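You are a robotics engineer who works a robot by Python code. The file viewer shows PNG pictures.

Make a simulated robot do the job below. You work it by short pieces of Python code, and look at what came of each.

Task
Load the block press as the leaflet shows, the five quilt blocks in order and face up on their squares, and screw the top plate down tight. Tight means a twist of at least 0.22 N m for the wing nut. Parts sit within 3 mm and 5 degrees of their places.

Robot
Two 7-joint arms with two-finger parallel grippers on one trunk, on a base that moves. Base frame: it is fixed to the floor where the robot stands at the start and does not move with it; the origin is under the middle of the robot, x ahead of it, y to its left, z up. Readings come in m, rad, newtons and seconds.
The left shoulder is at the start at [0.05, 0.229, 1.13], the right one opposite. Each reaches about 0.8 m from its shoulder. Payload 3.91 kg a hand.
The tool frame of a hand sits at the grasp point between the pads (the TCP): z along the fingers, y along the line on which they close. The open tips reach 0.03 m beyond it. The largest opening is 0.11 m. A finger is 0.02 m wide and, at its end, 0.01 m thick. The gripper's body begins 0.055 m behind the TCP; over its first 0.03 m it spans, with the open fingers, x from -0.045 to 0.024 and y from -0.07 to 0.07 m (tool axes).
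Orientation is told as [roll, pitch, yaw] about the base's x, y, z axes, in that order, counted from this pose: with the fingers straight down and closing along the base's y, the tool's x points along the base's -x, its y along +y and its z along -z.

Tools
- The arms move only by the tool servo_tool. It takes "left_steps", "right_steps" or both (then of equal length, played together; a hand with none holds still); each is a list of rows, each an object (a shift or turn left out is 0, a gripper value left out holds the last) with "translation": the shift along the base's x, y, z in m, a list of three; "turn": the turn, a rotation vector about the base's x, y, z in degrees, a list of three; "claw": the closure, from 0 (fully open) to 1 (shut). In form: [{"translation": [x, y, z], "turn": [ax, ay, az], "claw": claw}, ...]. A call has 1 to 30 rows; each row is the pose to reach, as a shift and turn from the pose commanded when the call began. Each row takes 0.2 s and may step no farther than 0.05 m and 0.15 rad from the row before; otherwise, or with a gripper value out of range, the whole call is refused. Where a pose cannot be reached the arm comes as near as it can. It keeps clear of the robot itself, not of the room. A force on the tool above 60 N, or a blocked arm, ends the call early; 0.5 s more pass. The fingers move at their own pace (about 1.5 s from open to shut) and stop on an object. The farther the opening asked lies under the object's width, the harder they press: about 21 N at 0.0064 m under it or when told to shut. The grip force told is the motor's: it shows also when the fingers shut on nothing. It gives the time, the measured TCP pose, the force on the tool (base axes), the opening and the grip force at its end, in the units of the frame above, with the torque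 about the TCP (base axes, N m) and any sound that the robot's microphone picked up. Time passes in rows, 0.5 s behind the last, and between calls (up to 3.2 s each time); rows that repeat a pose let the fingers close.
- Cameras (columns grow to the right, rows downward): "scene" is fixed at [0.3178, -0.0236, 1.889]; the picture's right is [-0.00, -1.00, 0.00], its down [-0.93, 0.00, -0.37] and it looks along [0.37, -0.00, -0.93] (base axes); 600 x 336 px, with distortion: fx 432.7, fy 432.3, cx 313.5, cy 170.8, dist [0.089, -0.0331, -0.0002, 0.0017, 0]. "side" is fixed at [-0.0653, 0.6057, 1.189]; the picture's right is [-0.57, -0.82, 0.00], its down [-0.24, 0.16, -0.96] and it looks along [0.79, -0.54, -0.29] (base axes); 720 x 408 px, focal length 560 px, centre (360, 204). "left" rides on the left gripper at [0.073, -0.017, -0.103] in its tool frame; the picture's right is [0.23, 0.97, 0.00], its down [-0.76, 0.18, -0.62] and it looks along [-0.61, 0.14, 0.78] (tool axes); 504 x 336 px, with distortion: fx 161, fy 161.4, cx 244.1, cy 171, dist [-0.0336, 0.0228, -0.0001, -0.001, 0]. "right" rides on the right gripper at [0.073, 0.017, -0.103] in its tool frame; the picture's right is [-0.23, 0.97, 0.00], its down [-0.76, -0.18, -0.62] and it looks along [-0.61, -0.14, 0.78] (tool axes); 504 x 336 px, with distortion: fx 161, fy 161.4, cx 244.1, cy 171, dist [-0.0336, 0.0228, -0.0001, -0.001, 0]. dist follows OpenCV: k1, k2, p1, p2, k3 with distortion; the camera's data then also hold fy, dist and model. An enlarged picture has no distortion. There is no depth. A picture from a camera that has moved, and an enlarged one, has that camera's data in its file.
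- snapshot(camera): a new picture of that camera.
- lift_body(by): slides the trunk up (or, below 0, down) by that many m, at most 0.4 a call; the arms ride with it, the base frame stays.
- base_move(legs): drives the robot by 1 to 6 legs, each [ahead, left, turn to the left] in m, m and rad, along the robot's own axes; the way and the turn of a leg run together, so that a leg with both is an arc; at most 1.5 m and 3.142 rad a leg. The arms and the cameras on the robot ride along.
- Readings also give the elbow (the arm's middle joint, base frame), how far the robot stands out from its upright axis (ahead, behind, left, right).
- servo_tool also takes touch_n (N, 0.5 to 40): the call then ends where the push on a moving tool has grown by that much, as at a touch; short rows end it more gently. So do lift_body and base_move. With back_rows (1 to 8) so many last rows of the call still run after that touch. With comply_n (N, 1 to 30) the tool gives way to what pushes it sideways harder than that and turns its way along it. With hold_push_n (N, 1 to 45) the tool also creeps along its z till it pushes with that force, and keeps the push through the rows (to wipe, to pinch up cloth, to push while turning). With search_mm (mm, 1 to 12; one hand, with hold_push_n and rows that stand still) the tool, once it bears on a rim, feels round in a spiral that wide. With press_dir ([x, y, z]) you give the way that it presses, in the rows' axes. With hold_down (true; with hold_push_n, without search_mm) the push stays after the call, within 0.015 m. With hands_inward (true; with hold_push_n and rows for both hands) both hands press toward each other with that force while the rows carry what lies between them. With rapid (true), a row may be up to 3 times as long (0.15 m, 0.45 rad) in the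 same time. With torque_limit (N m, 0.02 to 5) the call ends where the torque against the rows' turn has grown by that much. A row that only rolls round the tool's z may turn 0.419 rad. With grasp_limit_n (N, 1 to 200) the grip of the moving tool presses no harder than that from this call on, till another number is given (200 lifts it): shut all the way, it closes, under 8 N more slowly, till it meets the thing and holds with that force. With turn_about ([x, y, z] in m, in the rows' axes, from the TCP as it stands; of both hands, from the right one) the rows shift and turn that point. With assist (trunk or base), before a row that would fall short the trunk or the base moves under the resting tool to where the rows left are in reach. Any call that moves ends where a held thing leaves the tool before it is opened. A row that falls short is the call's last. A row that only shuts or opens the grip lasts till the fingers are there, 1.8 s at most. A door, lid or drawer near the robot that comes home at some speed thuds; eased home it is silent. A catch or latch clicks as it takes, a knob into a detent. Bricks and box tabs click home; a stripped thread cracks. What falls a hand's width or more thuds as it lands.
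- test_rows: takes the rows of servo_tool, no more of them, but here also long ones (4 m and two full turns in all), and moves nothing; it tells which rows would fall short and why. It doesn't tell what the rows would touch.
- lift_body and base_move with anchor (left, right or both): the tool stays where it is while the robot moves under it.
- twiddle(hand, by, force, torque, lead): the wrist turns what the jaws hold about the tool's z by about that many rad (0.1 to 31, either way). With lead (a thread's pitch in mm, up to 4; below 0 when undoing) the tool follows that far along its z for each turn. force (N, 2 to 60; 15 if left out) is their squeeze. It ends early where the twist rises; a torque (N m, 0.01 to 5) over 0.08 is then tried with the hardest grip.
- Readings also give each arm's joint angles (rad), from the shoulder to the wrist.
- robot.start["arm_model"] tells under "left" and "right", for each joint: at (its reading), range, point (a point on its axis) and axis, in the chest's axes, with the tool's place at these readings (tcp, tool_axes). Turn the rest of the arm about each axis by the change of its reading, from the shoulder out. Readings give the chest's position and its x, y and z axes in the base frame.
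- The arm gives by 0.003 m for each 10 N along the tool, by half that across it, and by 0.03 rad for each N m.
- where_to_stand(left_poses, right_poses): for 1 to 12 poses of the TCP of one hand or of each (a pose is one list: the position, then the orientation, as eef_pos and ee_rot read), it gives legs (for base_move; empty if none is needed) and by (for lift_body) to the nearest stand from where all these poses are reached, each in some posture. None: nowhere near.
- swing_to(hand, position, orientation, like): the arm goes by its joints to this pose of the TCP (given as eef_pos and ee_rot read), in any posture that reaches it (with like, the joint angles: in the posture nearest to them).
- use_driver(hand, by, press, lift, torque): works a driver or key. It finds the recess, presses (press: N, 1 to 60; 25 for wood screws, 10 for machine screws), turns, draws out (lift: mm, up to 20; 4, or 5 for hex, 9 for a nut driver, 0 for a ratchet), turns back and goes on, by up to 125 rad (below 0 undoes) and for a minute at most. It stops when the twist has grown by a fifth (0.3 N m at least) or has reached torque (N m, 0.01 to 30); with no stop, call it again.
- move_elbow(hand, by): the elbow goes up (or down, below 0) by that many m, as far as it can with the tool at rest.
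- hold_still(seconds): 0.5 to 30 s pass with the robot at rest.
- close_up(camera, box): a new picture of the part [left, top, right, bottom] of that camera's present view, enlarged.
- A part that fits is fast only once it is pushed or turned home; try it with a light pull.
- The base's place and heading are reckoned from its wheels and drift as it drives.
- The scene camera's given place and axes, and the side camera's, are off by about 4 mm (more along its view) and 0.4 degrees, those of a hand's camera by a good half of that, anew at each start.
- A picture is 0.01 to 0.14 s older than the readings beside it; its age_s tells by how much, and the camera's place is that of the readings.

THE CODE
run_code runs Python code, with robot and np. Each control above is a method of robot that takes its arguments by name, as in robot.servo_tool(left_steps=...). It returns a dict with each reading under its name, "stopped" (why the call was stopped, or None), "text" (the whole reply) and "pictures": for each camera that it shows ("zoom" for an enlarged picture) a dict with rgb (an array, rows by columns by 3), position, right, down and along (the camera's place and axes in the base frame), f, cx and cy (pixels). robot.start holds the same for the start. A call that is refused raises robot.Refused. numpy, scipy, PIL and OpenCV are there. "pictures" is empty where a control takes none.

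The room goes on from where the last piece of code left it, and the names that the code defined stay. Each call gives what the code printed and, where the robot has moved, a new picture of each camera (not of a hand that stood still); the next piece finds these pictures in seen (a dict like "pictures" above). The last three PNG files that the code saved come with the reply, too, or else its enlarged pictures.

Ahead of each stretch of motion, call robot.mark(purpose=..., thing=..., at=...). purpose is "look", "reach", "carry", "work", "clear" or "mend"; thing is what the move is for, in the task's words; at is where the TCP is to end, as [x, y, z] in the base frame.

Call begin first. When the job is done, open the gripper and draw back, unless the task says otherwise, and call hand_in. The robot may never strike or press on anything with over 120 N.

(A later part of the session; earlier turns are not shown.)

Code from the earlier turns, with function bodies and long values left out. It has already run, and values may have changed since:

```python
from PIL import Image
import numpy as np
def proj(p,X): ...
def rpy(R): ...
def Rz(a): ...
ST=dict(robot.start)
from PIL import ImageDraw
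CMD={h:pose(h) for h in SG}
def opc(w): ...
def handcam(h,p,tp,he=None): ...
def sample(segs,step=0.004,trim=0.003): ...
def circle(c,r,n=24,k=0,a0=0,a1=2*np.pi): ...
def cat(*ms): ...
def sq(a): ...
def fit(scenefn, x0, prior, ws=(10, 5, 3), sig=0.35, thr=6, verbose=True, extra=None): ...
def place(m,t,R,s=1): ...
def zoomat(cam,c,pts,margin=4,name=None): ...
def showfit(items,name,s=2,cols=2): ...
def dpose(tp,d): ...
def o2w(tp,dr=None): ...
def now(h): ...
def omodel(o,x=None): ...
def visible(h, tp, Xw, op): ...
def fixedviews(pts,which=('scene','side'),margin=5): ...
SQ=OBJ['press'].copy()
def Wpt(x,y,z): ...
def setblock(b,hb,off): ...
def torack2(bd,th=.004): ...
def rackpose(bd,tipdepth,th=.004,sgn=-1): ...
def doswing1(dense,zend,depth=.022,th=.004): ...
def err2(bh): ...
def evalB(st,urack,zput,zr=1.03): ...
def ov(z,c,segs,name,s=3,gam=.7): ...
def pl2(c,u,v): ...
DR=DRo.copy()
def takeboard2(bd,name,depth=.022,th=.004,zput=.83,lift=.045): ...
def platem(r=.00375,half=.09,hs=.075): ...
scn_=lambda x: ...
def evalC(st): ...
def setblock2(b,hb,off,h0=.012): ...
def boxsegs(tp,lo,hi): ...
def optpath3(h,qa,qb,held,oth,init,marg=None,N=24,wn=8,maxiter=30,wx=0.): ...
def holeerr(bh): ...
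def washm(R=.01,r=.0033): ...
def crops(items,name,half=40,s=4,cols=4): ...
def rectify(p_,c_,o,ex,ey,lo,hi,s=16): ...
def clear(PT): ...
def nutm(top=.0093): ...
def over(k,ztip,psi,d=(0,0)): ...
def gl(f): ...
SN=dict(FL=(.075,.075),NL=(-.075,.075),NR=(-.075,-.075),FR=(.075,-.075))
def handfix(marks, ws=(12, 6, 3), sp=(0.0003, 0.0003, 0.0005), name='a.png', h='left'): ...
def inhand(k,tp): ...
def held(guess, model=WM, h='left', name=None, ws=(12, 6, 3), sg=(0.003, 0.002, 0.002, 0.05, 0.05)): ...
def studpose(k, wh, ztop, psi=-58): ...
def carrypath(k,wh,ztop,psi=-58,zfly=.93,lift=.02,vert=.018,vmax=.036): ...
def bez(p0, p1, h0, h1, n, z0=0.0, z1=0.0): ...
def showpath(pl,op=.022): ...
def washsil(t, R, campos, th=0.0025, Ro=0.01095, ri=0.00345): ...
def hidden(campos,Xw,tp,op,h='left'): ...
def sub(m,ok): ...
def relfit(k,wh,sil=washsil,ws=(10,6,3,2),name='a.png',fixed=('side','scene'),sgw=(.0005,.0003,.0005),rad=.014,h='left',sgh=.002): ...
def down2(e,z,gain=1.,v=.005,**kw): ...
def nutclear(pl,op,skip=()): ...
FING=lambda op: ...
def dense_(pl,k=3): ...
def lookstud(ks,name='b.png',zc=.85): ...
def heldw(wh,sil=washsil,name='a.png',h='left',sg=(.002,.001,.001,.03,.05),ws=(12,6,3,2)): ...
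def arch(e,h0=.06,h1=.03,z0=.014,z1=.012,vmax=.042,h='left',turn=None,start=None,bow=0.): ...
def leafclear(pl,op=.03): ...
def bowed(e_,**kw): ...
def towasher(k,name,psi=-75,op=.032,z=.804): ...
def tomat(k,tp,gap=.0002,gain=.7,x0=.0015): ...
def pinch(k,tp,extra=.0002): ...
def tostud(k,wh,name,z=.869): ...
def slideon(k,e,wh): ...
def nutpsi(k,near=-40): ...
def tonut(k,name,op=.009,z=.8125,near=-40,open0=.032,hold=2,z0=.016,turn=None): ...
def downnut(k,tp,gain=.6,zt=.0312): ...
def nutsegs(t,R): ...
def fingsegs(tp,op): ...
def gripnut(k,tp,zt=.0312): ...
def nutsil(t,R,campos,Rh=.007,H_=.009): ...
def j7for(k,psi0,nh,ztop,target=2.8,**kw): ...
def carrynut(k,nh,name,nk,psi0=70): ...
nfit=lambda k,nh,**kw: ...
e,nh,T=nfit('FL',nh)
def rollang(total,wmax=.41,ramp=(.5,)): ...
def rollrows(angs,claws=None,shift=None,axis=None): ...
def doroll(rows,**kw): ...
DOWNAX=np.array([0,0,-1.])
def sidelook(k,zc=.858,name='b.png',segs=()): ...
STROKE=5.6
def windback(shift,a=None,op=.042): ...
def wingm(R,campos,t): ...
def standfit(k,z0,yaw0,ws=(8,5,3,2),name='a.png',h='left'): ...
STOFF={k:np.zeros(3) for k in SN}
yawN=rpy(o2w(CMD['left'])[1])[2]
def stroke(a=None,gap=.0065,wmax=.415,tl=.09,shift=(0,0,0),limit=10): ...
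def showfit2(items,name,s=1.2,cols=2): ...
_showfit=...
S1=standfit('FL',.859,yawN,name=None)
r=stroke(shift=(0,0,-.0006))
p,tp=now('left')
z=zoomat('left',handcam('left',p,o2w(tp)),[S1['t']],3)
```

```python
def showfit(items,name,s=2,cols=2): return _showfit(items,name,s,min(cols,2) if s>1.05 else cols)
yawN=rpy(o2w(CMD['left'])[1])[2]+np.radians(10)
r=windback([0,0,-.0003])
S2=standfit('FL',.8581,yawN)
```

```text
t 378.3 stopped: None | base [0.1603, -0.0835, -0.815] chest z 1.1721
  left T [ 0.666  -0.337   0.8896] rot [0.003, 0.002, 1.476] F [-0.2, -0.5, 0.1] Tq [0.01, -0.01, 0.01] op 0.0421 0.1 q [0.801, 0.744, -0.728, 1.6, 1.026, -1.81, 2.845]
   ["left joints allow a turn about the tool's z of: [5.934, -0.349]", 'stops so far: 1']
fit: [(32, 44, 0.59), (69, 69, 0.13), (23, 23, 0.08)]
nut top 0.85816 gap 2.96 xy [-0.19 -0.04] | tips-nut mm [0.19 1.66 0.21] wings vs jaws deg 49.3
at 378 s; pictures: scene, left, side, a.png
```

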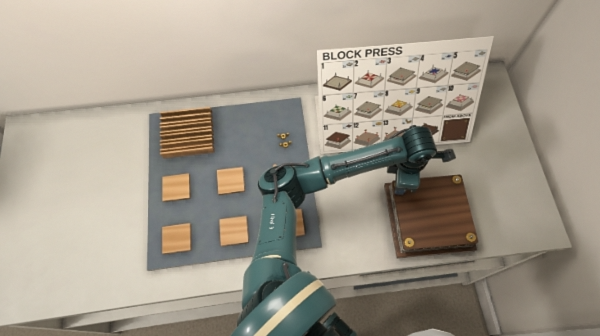

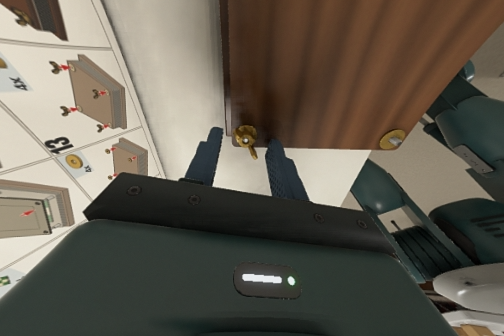

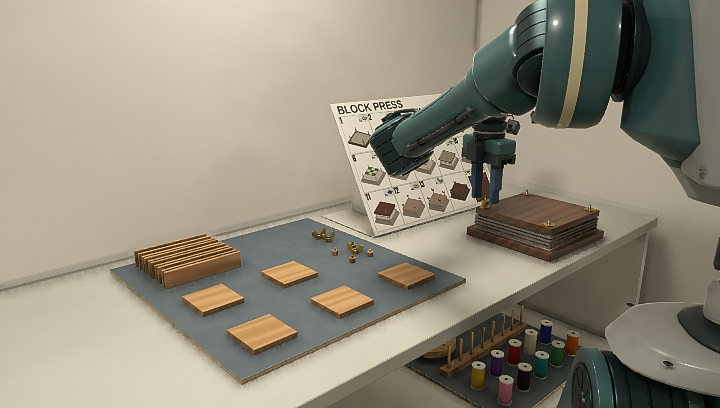

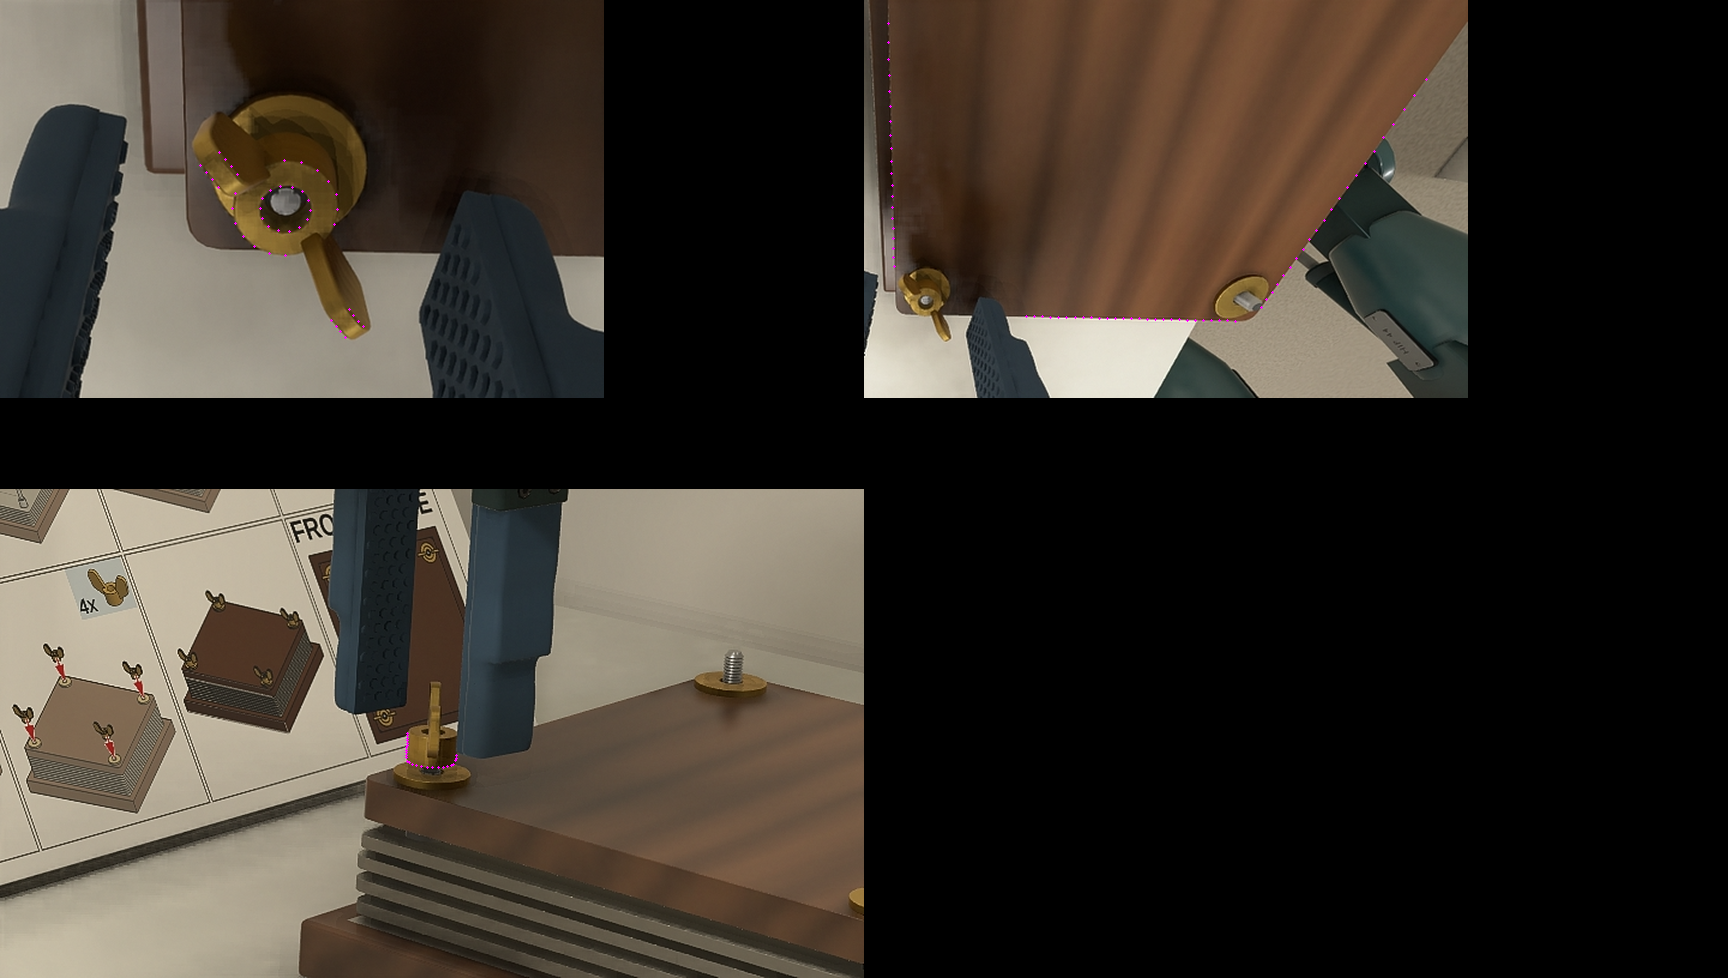

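```python
def stroke(S,a=None,gap=.0055,wmax=.415,tl=.09,limit=200,pre=0.,dz=-.0006,zt=.0009,op=.042):
    a=STROKE if a is None else a
    c0=np.r_[-.6*S['off'][:2],0] if np.hypot(*S['off'][:2])>.001 else np.zeros(3)
    if S['off'][2]<.0005 or S['off'][2]>.002: c0[2]=zt-S['off'][2]
    lead=[-pre] if (pre or np.abs(c0).max()>0) else []
    angs=lead+[-pre]+list(rollang(a,wmax,(.5,))-pre);n_=len(angs)-len(lead)-1
    sh=[c0]*(len(lead)+1)+[c0+[0,0,dz*(i+1)/n_] for i in range(n_)]
    rows=rollrows(angs,[opc(op)]*len(lead)+[opc(gap)]*(n_+1),sh,DOWNAX);rt=robot.test_rows(left_steps=rows);assert 'every row' in rt['text'],rt['text']
    return doroll(rows,torque_limit=tl,grasp_limit_n=limit)
STROKE=5.8
r=stroke(S2,pre=.11)
yawN=rpy(o2w(CMD['left'])[1])[2]+np.radians(7)
assert not r['stopped']
r=windback([0,0,0])
S3=standfit('FL',.8571,yawN)
```

```text
t 382.9 stopped: None | base [0.1603, -0.0835, -0.815] chest z 1.1702
  left T [ 0.666  -0.3385  0.8891] rot [0.001, 0.001, 2.067] F [-0.2, -0.4, -1.2] Tq [-0.04, 0.01, -0.01] op 0.0054 1.3 q [1.154, 0.897, -1.271, 1.602, 1.314, -1.543, -2.73]
   ["left joints allow a turn about the tool's z of: [0.175, -5.934]", 'stops so far: 1']
t 386.9 stopped: None | base [0.1603, -0.0835, -0.815] chest z 1.1719
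  left T [ 0.6644 -0.3385  0.8891] rot [-0.001, 0.001, 1.592] F [0.1, 0.4, 0.2] Tq [0.01, -0.02, 0.01] op 0.0423 0.1 q [0.792, 0.73, -0.716, 1.602, 1.005, -1.819, 2.957]
   ["left joints allow a turn about the tool's z of: [6.109, -0.175]", 'stops so far: 1']
fit: [(32, 43, 0.45), (67, 71, 0.09), (31, 34, 0.19)]
nut top 0.85717 gap 1.97 xy [-0.23  0.03] | tips-nut mm [-1.15  0.15  0.19] wings vs jaws deg 34.7
at 387 s; pictures: scene, left, side, a.png
```

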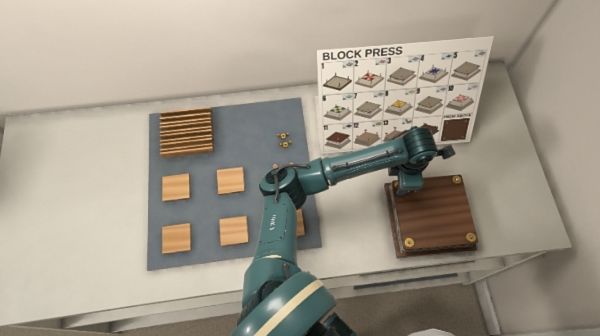

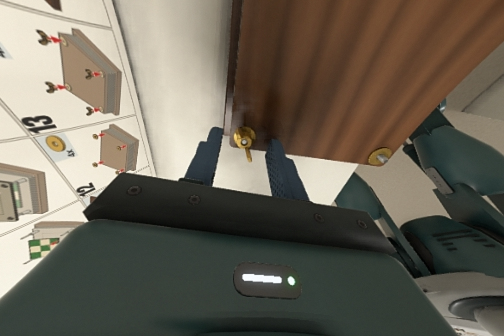

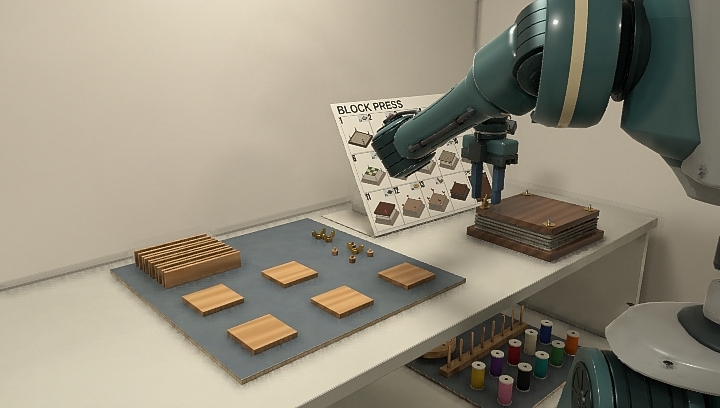

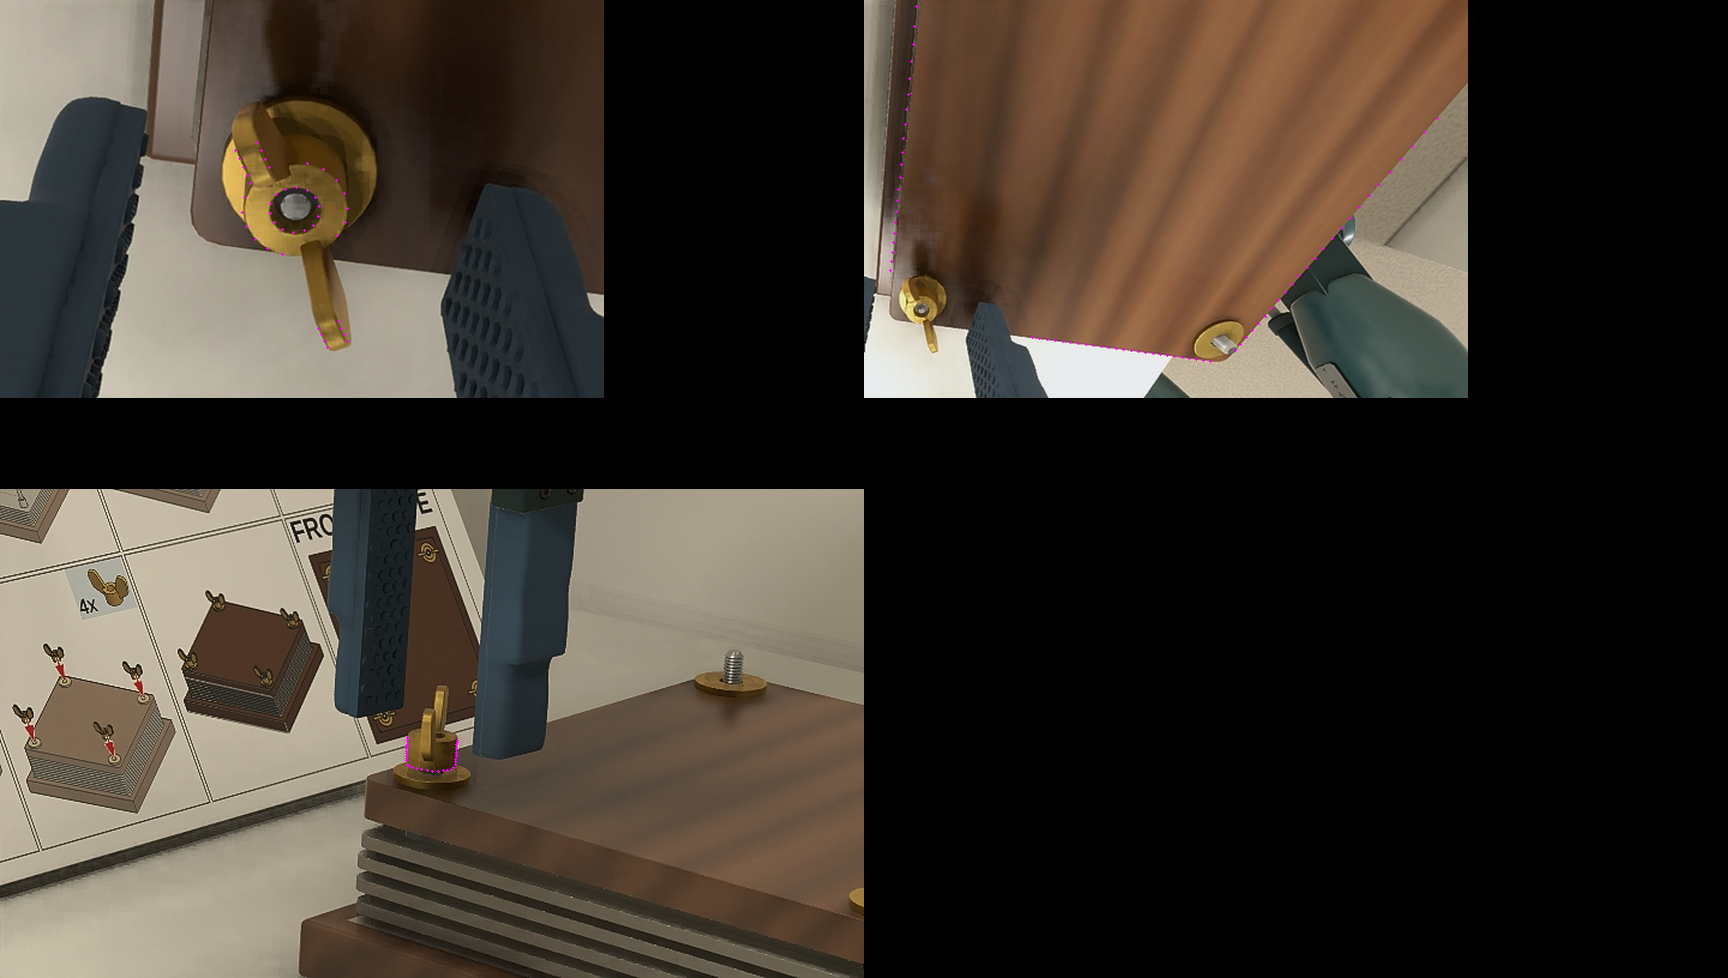

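```python
import inspect
robot.mark(purpose='work',thing='first wing nut',at=list(map(float,CMD['left'][0])))
r=stroke(S3)
print(r['text'][:900])
yawN=rpy(o2w(CMD['left'])[1])[2]+np.radians(7)
```

```text
t 391.3 stopped: None | base [0.1603, -0.0835, -0.815] chest z 1.1724
  left T [ 0.6651 -0.3376  0.8898] rot [-0.004, -0.003, 2.067] F [0.5, 0.3, 0.1] Tq [0.02, -0.02, 0.01] op 0.0055 1.2 q [1.133, 0.888, -1.248, 1.597, 1.297, -1.559, -2.733]
   ["left joints allow a turn about the tool's z of: [0.175, -5.934]", 'stops so far: 1']
clock: 391.3
left_eef_pos: [0.7045, -0.2448, 0.8898]
left_ee_rot: [-0.004, -0.003, 2.067]
left_wrist_force: [0.5, 0.3, 0.1]
left_wrist_torque: [0.02, -0.02, 0.01]
left_opening: 0.0055
left_grasp_force: 1.2
left_joint angles: [1.133, 0.888, -1.248, 1.597, 1.297, -1.559, -2.733]
left_elbow: [0.66, 0.0516, 1.0934]
right_eef_pos: [0.2684, -0.5012, 1.0039]
right_ee_rot: [0.0, 0.0, 0.758]
right_wrist_force: [-0.5, 0.3, -0.3]
right_wrist_torque: [-0.02, 0.01, -0.03]
right_opening: 0.0497
right_grasp_force: 0.2
right_joint angles: [1.415, 0.951, -1.316, 2.136, 1.562, -1.726, -0.401]
right_elbow: [-0.0177, -0.5858, 1.1473]
left joints allow a turn about the tool's z of: [0.175, -5.934]
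trunk travel left (down, up): [-0.391, 0.112]
robot x, y, heading: [0.1603, -0.0835, -0.815]
stands out: [0.592, 0.295, 0.527, 0.534]
chest position: [0.1585, -0.0859, 1.1724]
chest axes: [[0.6849, -0.7286, 0.0], [
at 391 s; pictures: scene, left, side
```

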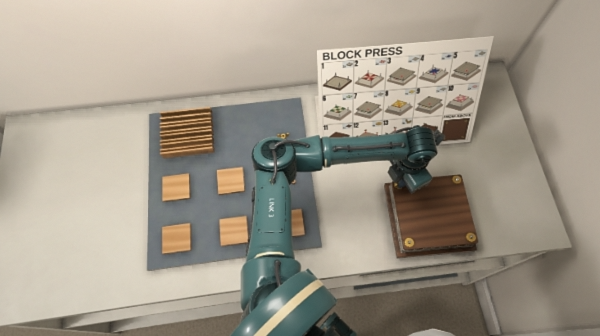

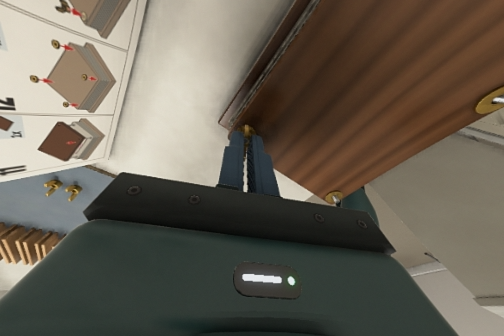

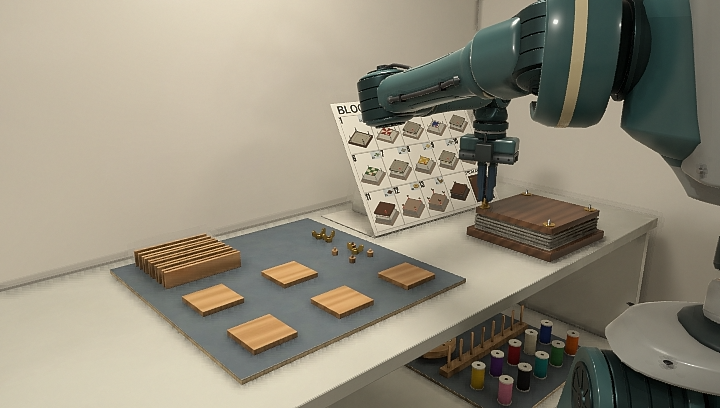

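```python
r=windback([0,0,.0003])
S4=standfit('FL',.8562,yawN)
z=robot.close_up(camera='side',box=[350,170,490,240])['pictures']['zoom']
Image.fromarray(z['rgb']).resize((1400,700),Image.LANCZOS).save('b.png')
```

```text
t 395.4 stopped: None | base [0.1603, -0.0835, -0.815] chest z 1.1718
  left T [ 0.6653 -0.3381  0.8899] rot [0.004, 0.001, 1.588] F [-0.8, 0.2, 0.2] Tq [0.01, 0.0, 0.0] op 0.0417 0.0 q [0.801, 0.733, -0.721, 1.592, 1.019, -1.817, 2.955]
   ["left joints allow a turn about the tool's z of: [6.109, -0.175]", 'stops so far: 1']
fit: [(32, 39, 0.47), (70, 70, 0.09), (31, 31, 0.15)]
nut top 0.85616 gap 0.96 xy [-0.31  0.09] | tips-nut mm [0.1  0.22 2.43] wings vs jaws deg 35.4
at 395 s; pictures: scene, left, side, a.png, b.png
```

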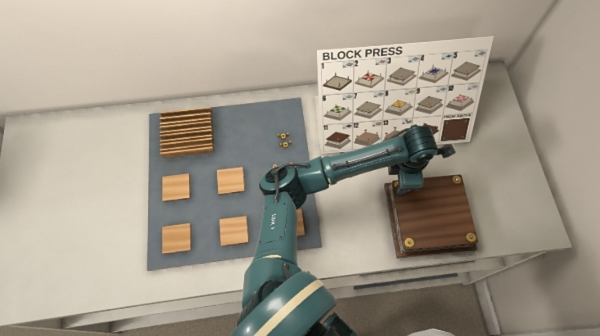

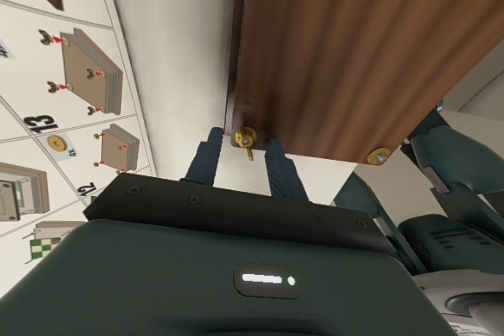

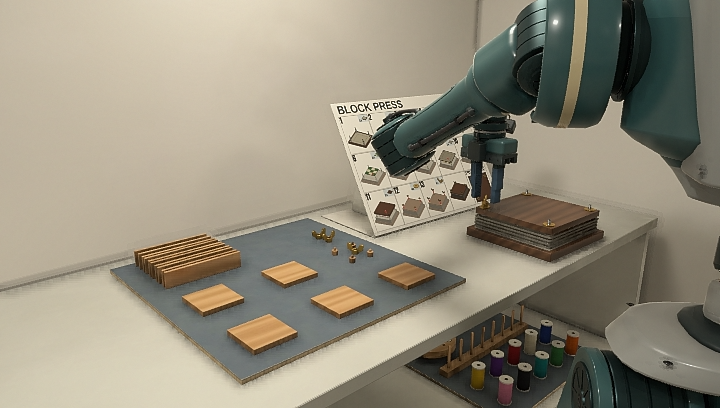

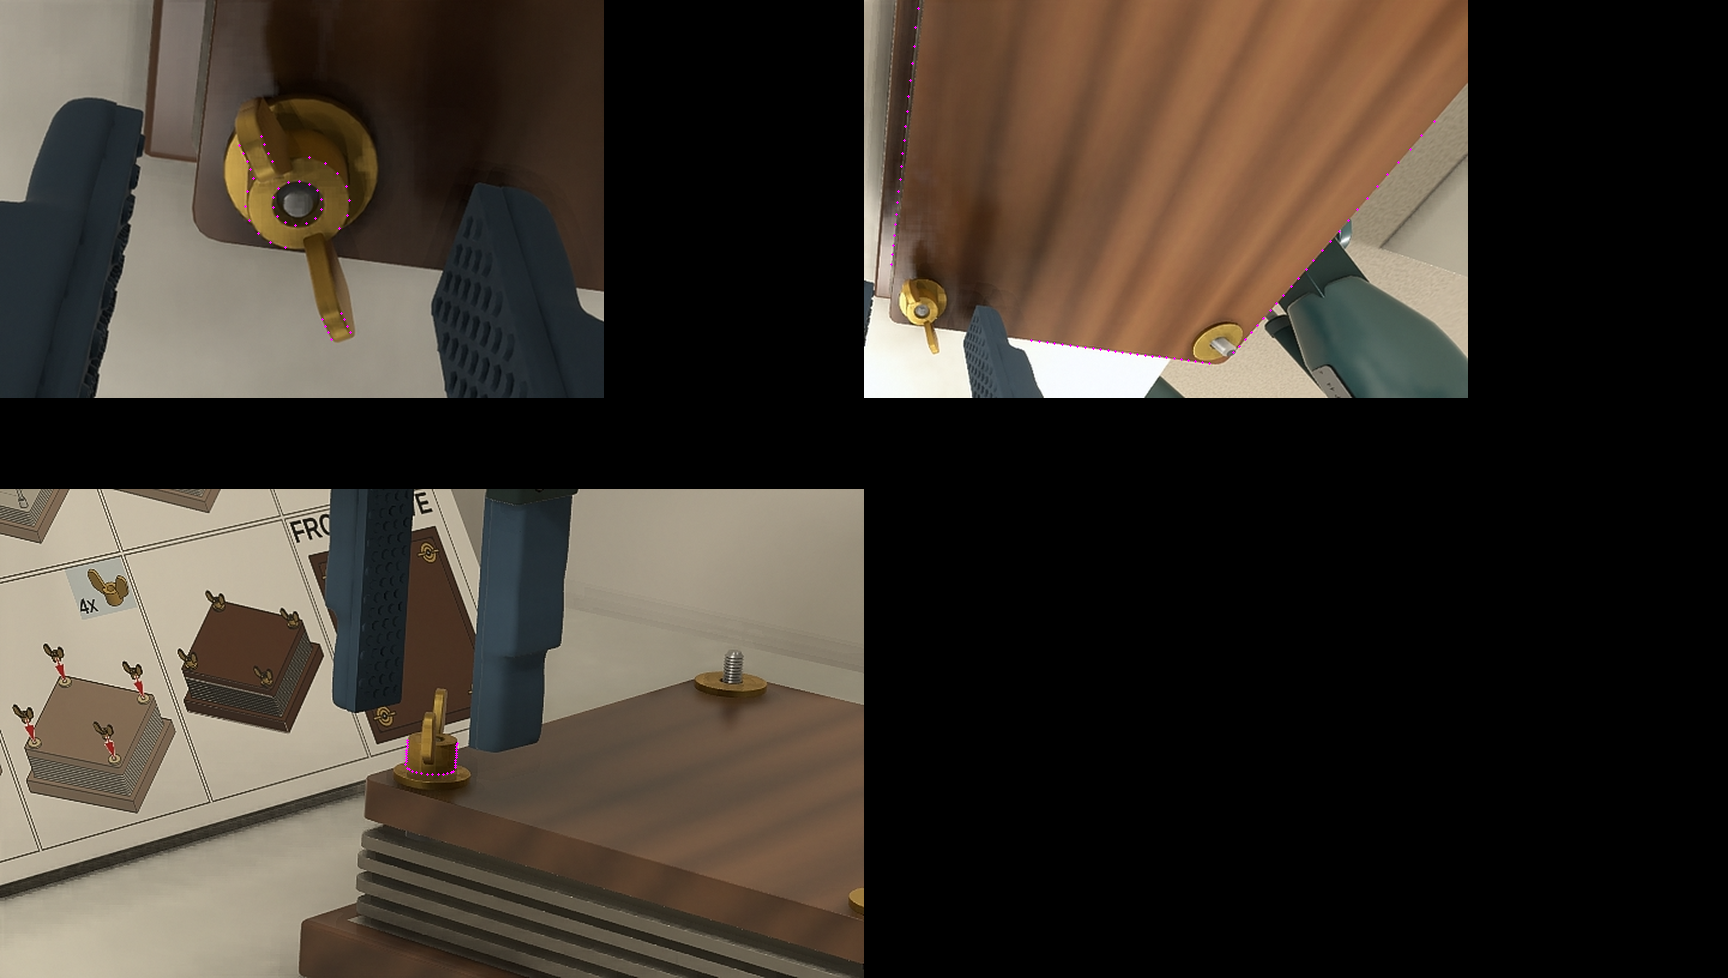

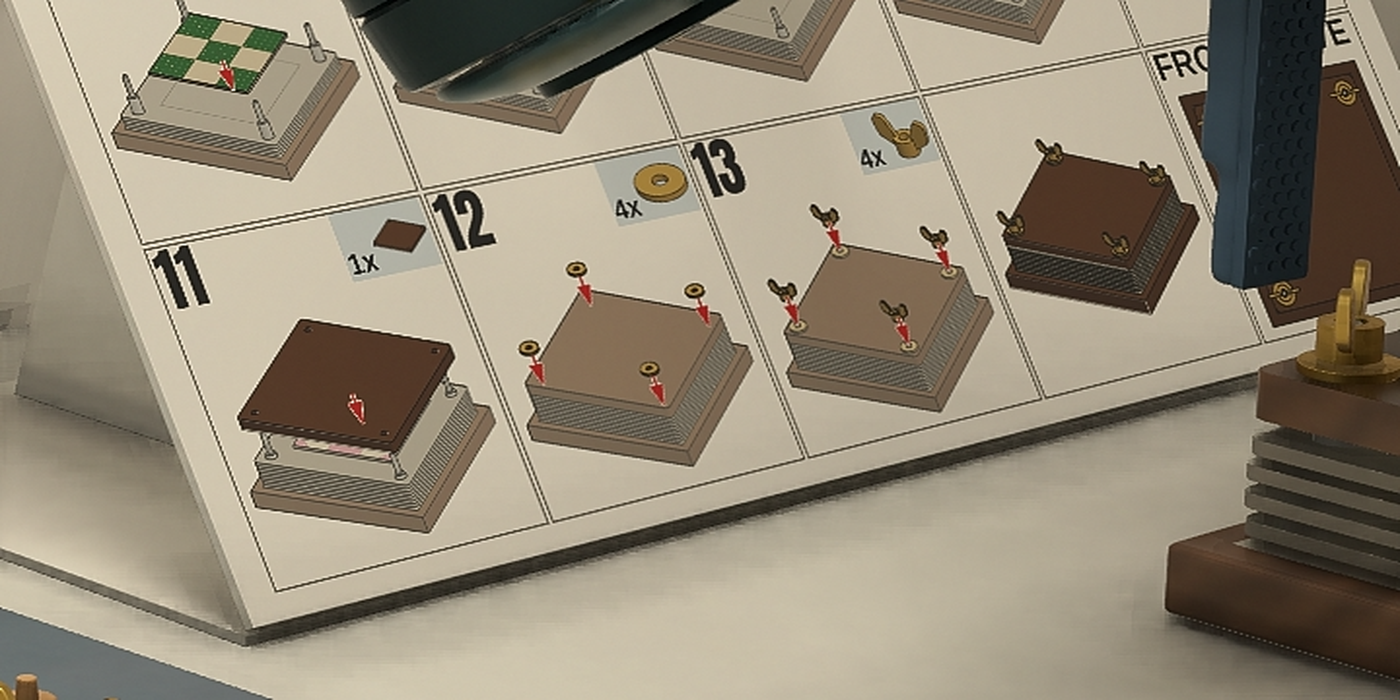

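```python
def seat(S,fast=3.3,slow=.2,a=5.8,gap=.0055,tl=.1,limit=10,dz=-.0006,zt=.0011,op=.042):
    c0=np.r_[-.6*S['off'][:2],0] if np.hypot(*S['off'][:2])>.001 else np.zeros(3)
    if S['off'][2]<.0005 or S['off'][2]>.002: c0[2]=.8*(zt-S['off'][2])
    lead=[0.] if np.abs(c0).max()>0 else []
    w=[]
    if fast>0:
        nf=int(np.ceil((fast-.2)/.415));w=[.2]+[(fast-.2)/nf]*nf
    ns=min(int(np.ceil((a-fast)/slow)),29-len(lead)-len(w));w+=[min(slow,(a-fast)/ns)]*ns
    an=list(np.cumsum(w));angs=lead+[0.]+an
    sh=[c0]*(len(lead)+1)+[c0+[0,0,dz*x/5.8] for x in an]
    rows=rollrows(angs,[opc(op)]*len(lead)+[opc(gap)]*(len(an)+1),sh,DOWNAX);rt=robot.test_rows(left_steps=rows);assert 'every row' in rt['text'],rt['text']
    return doroll(rows,torque_limit=tl,grasp_limit_n=limit)
q7a=ST['left_joint angles'][6] if 'left_joint angles' in ST else None
r=seat(S4)
print(r['text'][:500]);print(r['text'][-500:])
yawN=rpy(o2w(CMD['left'])[1])[2]+np.radians(7)
```

```text
t 404.3 stopped: stopped in row 24 (left hand): the torque grew by the amount asked; the commanded pose is now the measured one | base [0.1602, -0.0836, -0.815] chest z 1.1687
  left T [ 0.665  -0.3386  0.8888] rot [-0.006, -0.002, 2.114] F [-0.1, -0.5, -0.3] Tq [0.03, -0.02, -0.03] op 0.0056 0.0 q [1.154, 0.894, -1.272, 1.602, 1.309, -1.55, -2.677]
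   ["left joints allow a turn about the tool's z of: [0.349, -5.934]", 'stops so far: 1', 'stopped in row 24 (left hand): the torque grew by the amount asked; the commanded pose is now the measured one']
clock: 404.3
left_eef_pos: [0.7046, -0.2458, 0.8888]
left_ee_rot: [-0.006, -0.002, 2.114]
left_wrist_force: [-0.1, -0.5, -0.3]
left_wrist_torque: [0.03, -0.02, -0.03]
left_opening: 0.0056
left_grasp_force: 0.0
left_joint angles: [1.154, 0.894, -1.272, 1.602, 1.309, -1.55, -2.677]
left_elbow: [0.6622, 0.0523, 1.0894]
right_eef_pos: [0.2684, -0.5011, 1.0039]
right_ee_rot: [0.0, 0.0, 0.758]
right_wrist_force: [-0.4, 0.8, -0.9]
right_wrist_torque: [0.05, 0.0, 0.03]
right_opening: 0.0497
right_grasp_
1, -1.733, -0.4]
right_elbow: [-0.0183, -0.5862, 1.1438]
left joints allow a turn about the tool's z of: [0.349, -5.934]
trunk travel left (down, up): [-0.389, 0.114]
robot x, y, heading: [0.1602, -0.0836, -0.815]
stands out: [0.592, 0.295, 0.527, 0.534]
chest position: [0.1599, -0.0855, 1.1687]
chest axes: [[0.6849, -0.7286, 0.0], [0.7286, 0.6849, 0.0], [0.0, 0.0, 1.0]]
stops so far: 1
stopped in row 24 (left hand): the torque grew by the amount asked; the commanded pose is now the measured one
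at 404 s; pictures: scene, left, side
```

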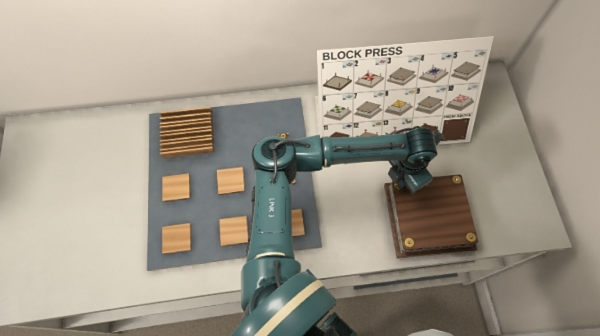

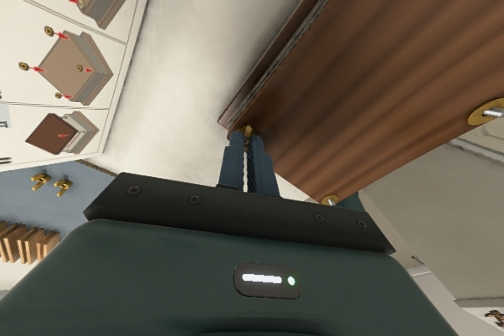

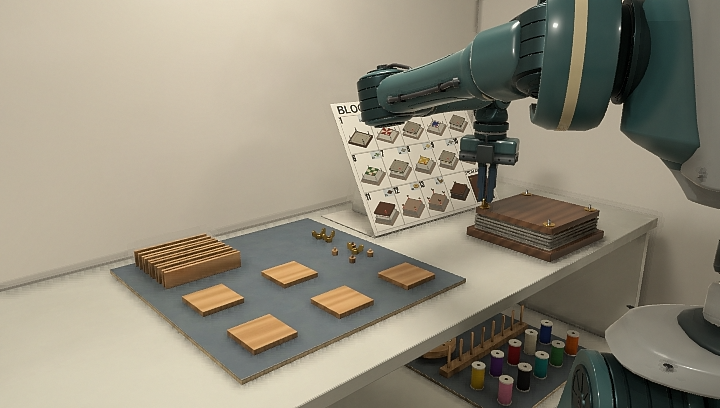

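```python
def tq(r):
    print('   Tz',r['left_wrist_torque'][2],'F',r['left_wrist_force'],'op',r['left_opening'],'grip',r['left_grasp_force'],'|',[l for l in r['text'].split('\n') if 'mean' in l or 'sound' in l or 'hear' in l or 'click' in l or 'crack' in l])
angs=[0.]+list(np.arange(1,7)*.04)+[.24]*3
rows=rollrows(angs,[1.]*len(angs),None,DOWNAX);print(robot.test_rows(left_steps=rows)['text'][:200])
r=doroll(rows,torque_limit=.28,grasp_limit_n=200);tq(r)
```

```text
every row is in reach
t 407.1 stopped: None | base [0.1603, -0.0835, -0.815] chest z 1.1687
  left T [ 0.6655 -0.3383  0.8888] rot [-0.007, 0.0, 1.882] F [2.1, 2.4, 1.3] Tq [-0.01, -0.04, 0.11] op 0.0023 20.7 q [1.161, 0.895, -1.281, 1.604, 1.311, -1.545, -2.909]
   ["left joints allow a turn about the tool's z of: [0.0, -6.109]", 'stops so far: 1']
   Tz 0.11 F [2.1, 2.4, 1.3] op 0.0023 grip 20.7 | ['left_mean force: [2.02, 1.84, 0.15]', 'right_mean force: [-0.25, -0.44, -0.22]']
at 407 s; pictures: scene, left, side
```

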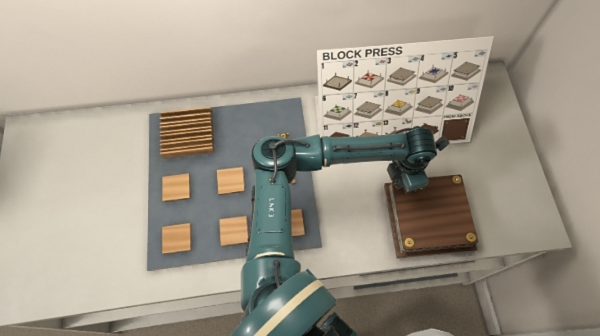

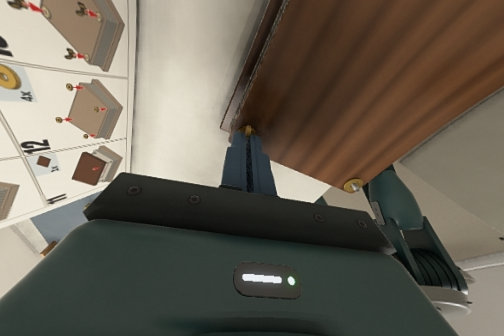

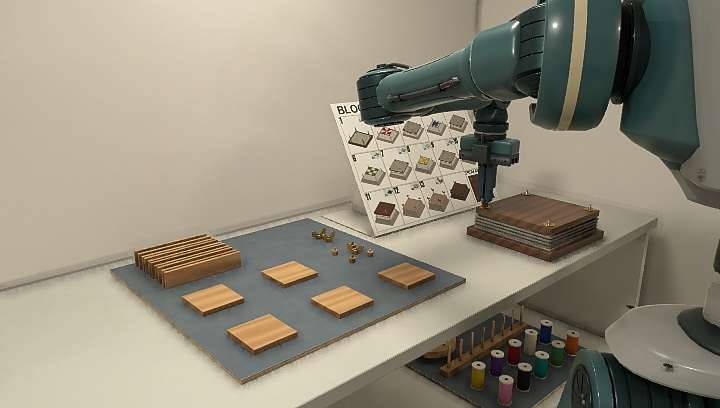

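```python
for i in range(4):
    s=robot.snapshot(camera='left');print({k:v for k,v in s.items() if k in('clock','left_wrist_torque','left_wrist_force')},list(s.keys())[:8])
```

```text
{} ['stopped', 'text', 'taken', 'pictures']
{} ['stopped', 'text', 'taken', 'pictures']
{} ['stopped', 'text', 'taken', 'pictures']
{} ['stopped', 'text', 'taken', 'pictures']
at 407 s; pictures: none, as the robot has not moved
```

```python
yawN=rpy(o2w(CMD['left'])[1])[2]
r=windback([0,0,0],a=np.pi)
S5=standfit('FL',.8552,yawN)
```

```text
t 409.9 stopped: None | base [0.1603, -0.0835, -0.815] chest z 1.1686
  left T [ 0.665  -0.3384  0.8892] rot [-0.003, -0.002, -1.26] F [0.0, -1.2, -0.6] Tq [0.03, 0.01, 0.02] op 0.0423 0.1 q [1.002, 0.853, -1.047, 1.602, 1.211, -1.651, 0.192]
   ["left joints allow a turn about the tool's z of: [3.142, -2.967]", 'stops so far: 1']
fit: [(27, 42, 0.57), (71, 72, 0.09), (31, 41, 0.4)]
nut top 0.85334 gap -1.86 xy [ 0.11 -0.42] | tips-nut mm [-0.82  0.24  4.78] wings vs jaws deg 0.3
at 410 s; pictures: scene, left, side, a.png
```

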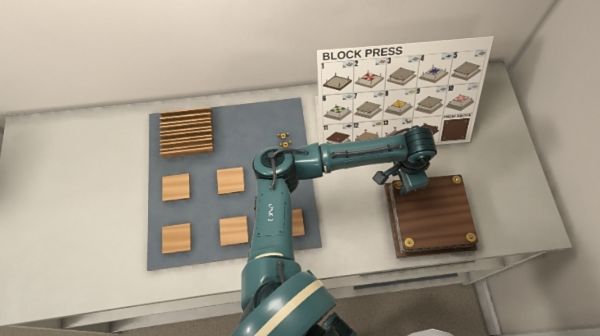

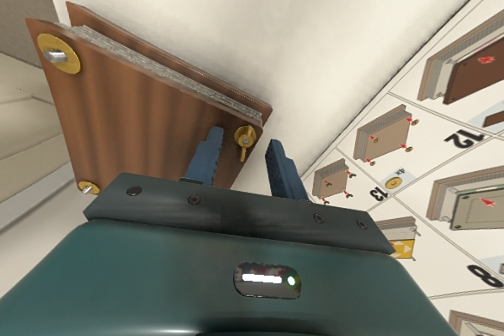

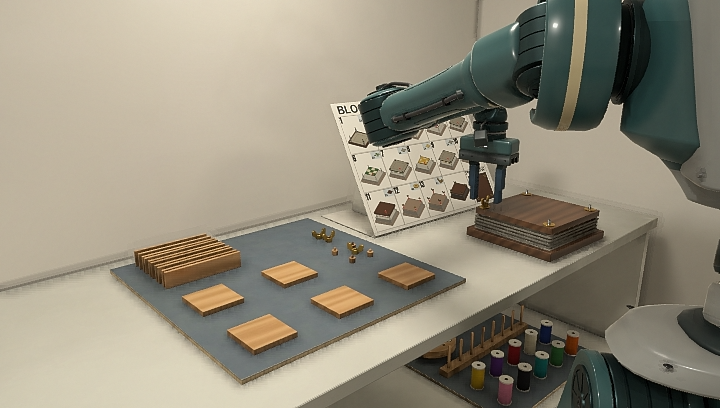

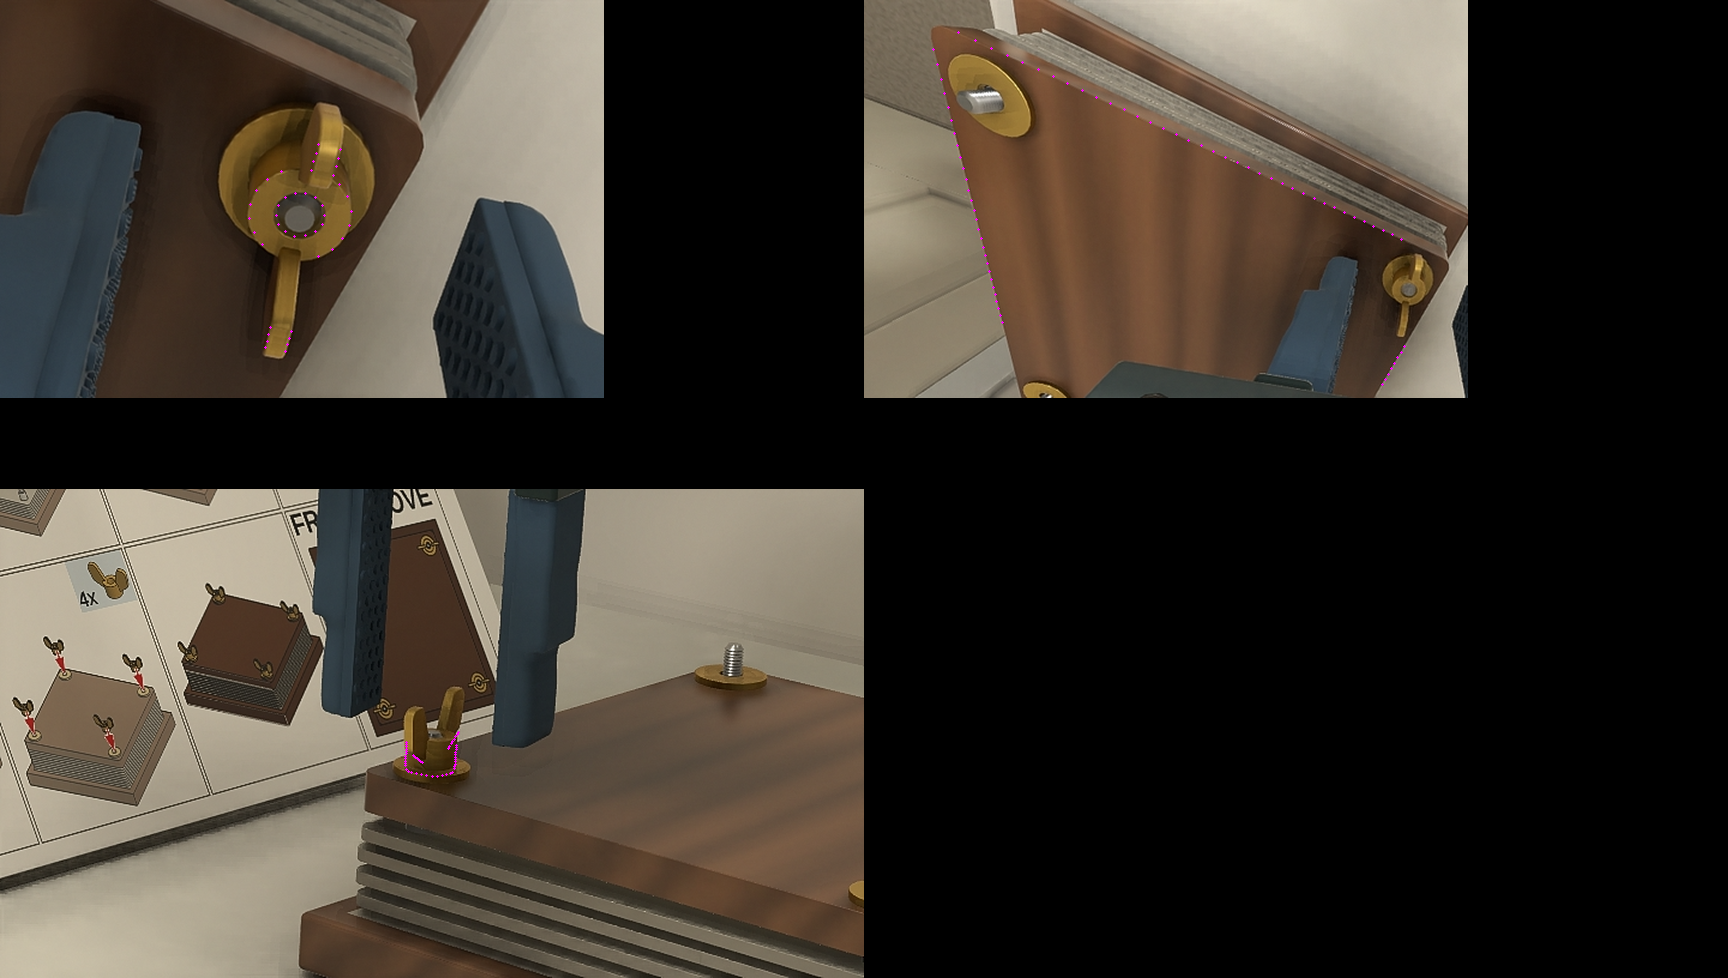

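```python
def tighten(a=1.8,w=.08,tl=.29,c0=None,pre=0.):
    n_=min(int(np.ceil(a/w)),27);an=list(np.arange(1,n_+1)*a/n_)
    lead=[] if c0 is None else [0.]
    angs=lead+[0.]+an;sh=[np.zeros(3) if c0 is None else np.array(c0,float)]*len(angs)
    rows=rollrows(angs,[opc(.042)]*len(lead)+[1.]*(n_+1),sh,DOWNAX);rt=robot.test_rows(left_steps=rows);assert 'every row' in rt['text'],rt['text']
    y0=rpy(CMD['left'][1])[2];r=doroll(rows,torque_limit=tl,grasp_limit_n=200);tq(r);print('turned',round((y0-rpy(CMD['left'][1])[2]+1)%(2*np.pi)-1,3));return r
r=tighten()
```

```text
t 415.9 stopped: stopped in row 21 (left hand): the torque grew by the amount asked; the commanded pose is now the measured one | base [0.1602, -0.0835, -0.815] chest z 1.1709
  left T [ 0.6656 -0.3371  0.888 ] rot [0.001, 0.001, -2.664] F [0.1, 0.4, 1.3] Tq [-0.01, 0.0, -0.14] op 0.0023 20.9 q [1.072, 0.876, -1.155, 1.6, 1.258, -1.597, -1.194]
   ["left joints allow a turn about the tool's z of: [1.745, -4.363]", 'stops so far: 1', 'stopped in row 21 (left hand): the torque grew by the amount asked; the commanded pose is now the measured one']
   Tz -0.14 F [0.1, 0.4, 1.3] op 0.0023 grip 20.9 | []
turned 1.401
at 416 s; pictures: scene, left, side
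```

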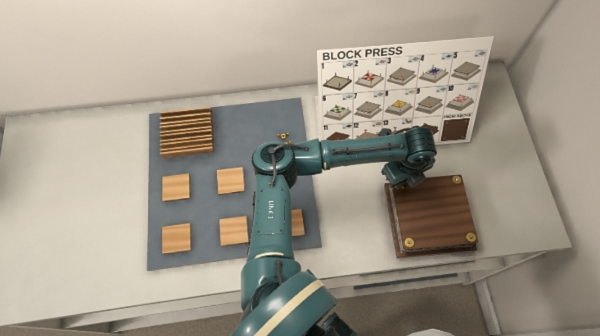

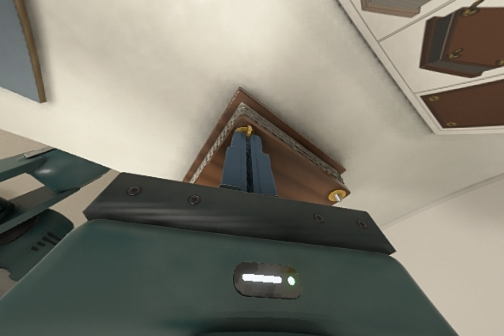

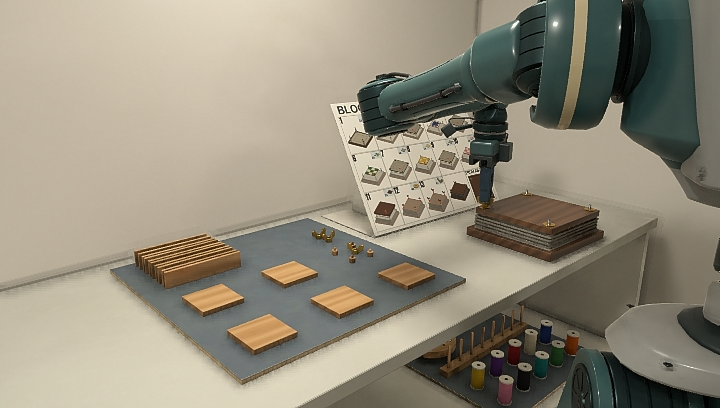

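```python
def nudge(a,n_=4):
    an=list(np.arange(1,n_+1)*a/n_);rows=rollrows(an,None,None,DOWNAX)
    y0=rpy(CMD['left'][1])[2];r=doroll(rows);tq(r);print('turned',round((y0-r['left_ee_rot'][2]+1)%(2*np.pi)-1,3));return r
r=nudge(.3)
```

```text
t 417.1 stopped: None | base [0.1603, -0.0835, -0.815] chest z 1.171
  left T [ 0.6656 -0.3371  0.888 ] rot [0.001, 0.001, -2.947] F [-0.6, 0.2, 1.0] Tq [0.03, 0.02, 0.26] op 0.0022 21.5 q [1.082, 0.878, -1.171, 1.599, 1.265, -1.59, -1.477]
   ["left joints allow a turn about the tool's z of: [1.396, -4.712]", 'stops so far: 1']
   Tz 0.26 F [-0.6, 0.2, 1.0] op 0.0022 grip 21.5 | []
turned 0.283
at 417 s; pictures: scene, left, side
```

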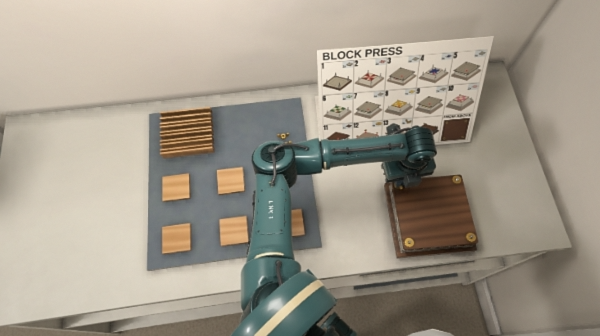

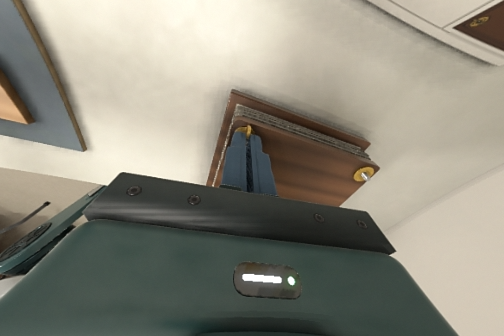

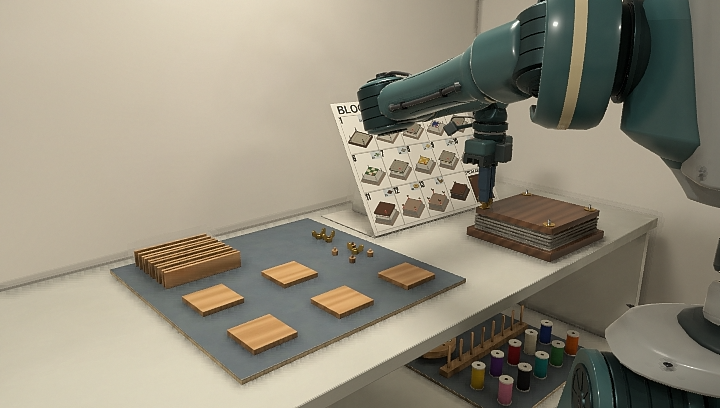

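```python
r=nudge(.6,5)
```

```text
t 418.4 stopped: None | base [0.1602, -0.0835, -0.815] chest z 1.1709
  left T [ 0.6657 -0.3373  0.8879] rot [0.001, -0.002, 2.731] F [-2.6, 1.3, 0.7] Tq [0.0, 0.02, 0.39] op 0.003 21.5 q [1.105, 0.881, -1.203, 1.595, 1.283, -1.576, -2.079]
   ["left joints allow a turn about the tool's z of: [0.873, -5.236]", 'stops so far: 1']
   Tz 0.39 F [-2.6, 1.3, 0.7] op 0.003 grip 21.5 | []
turned 0.594
at 418 s; pictures: scene, left, side
```

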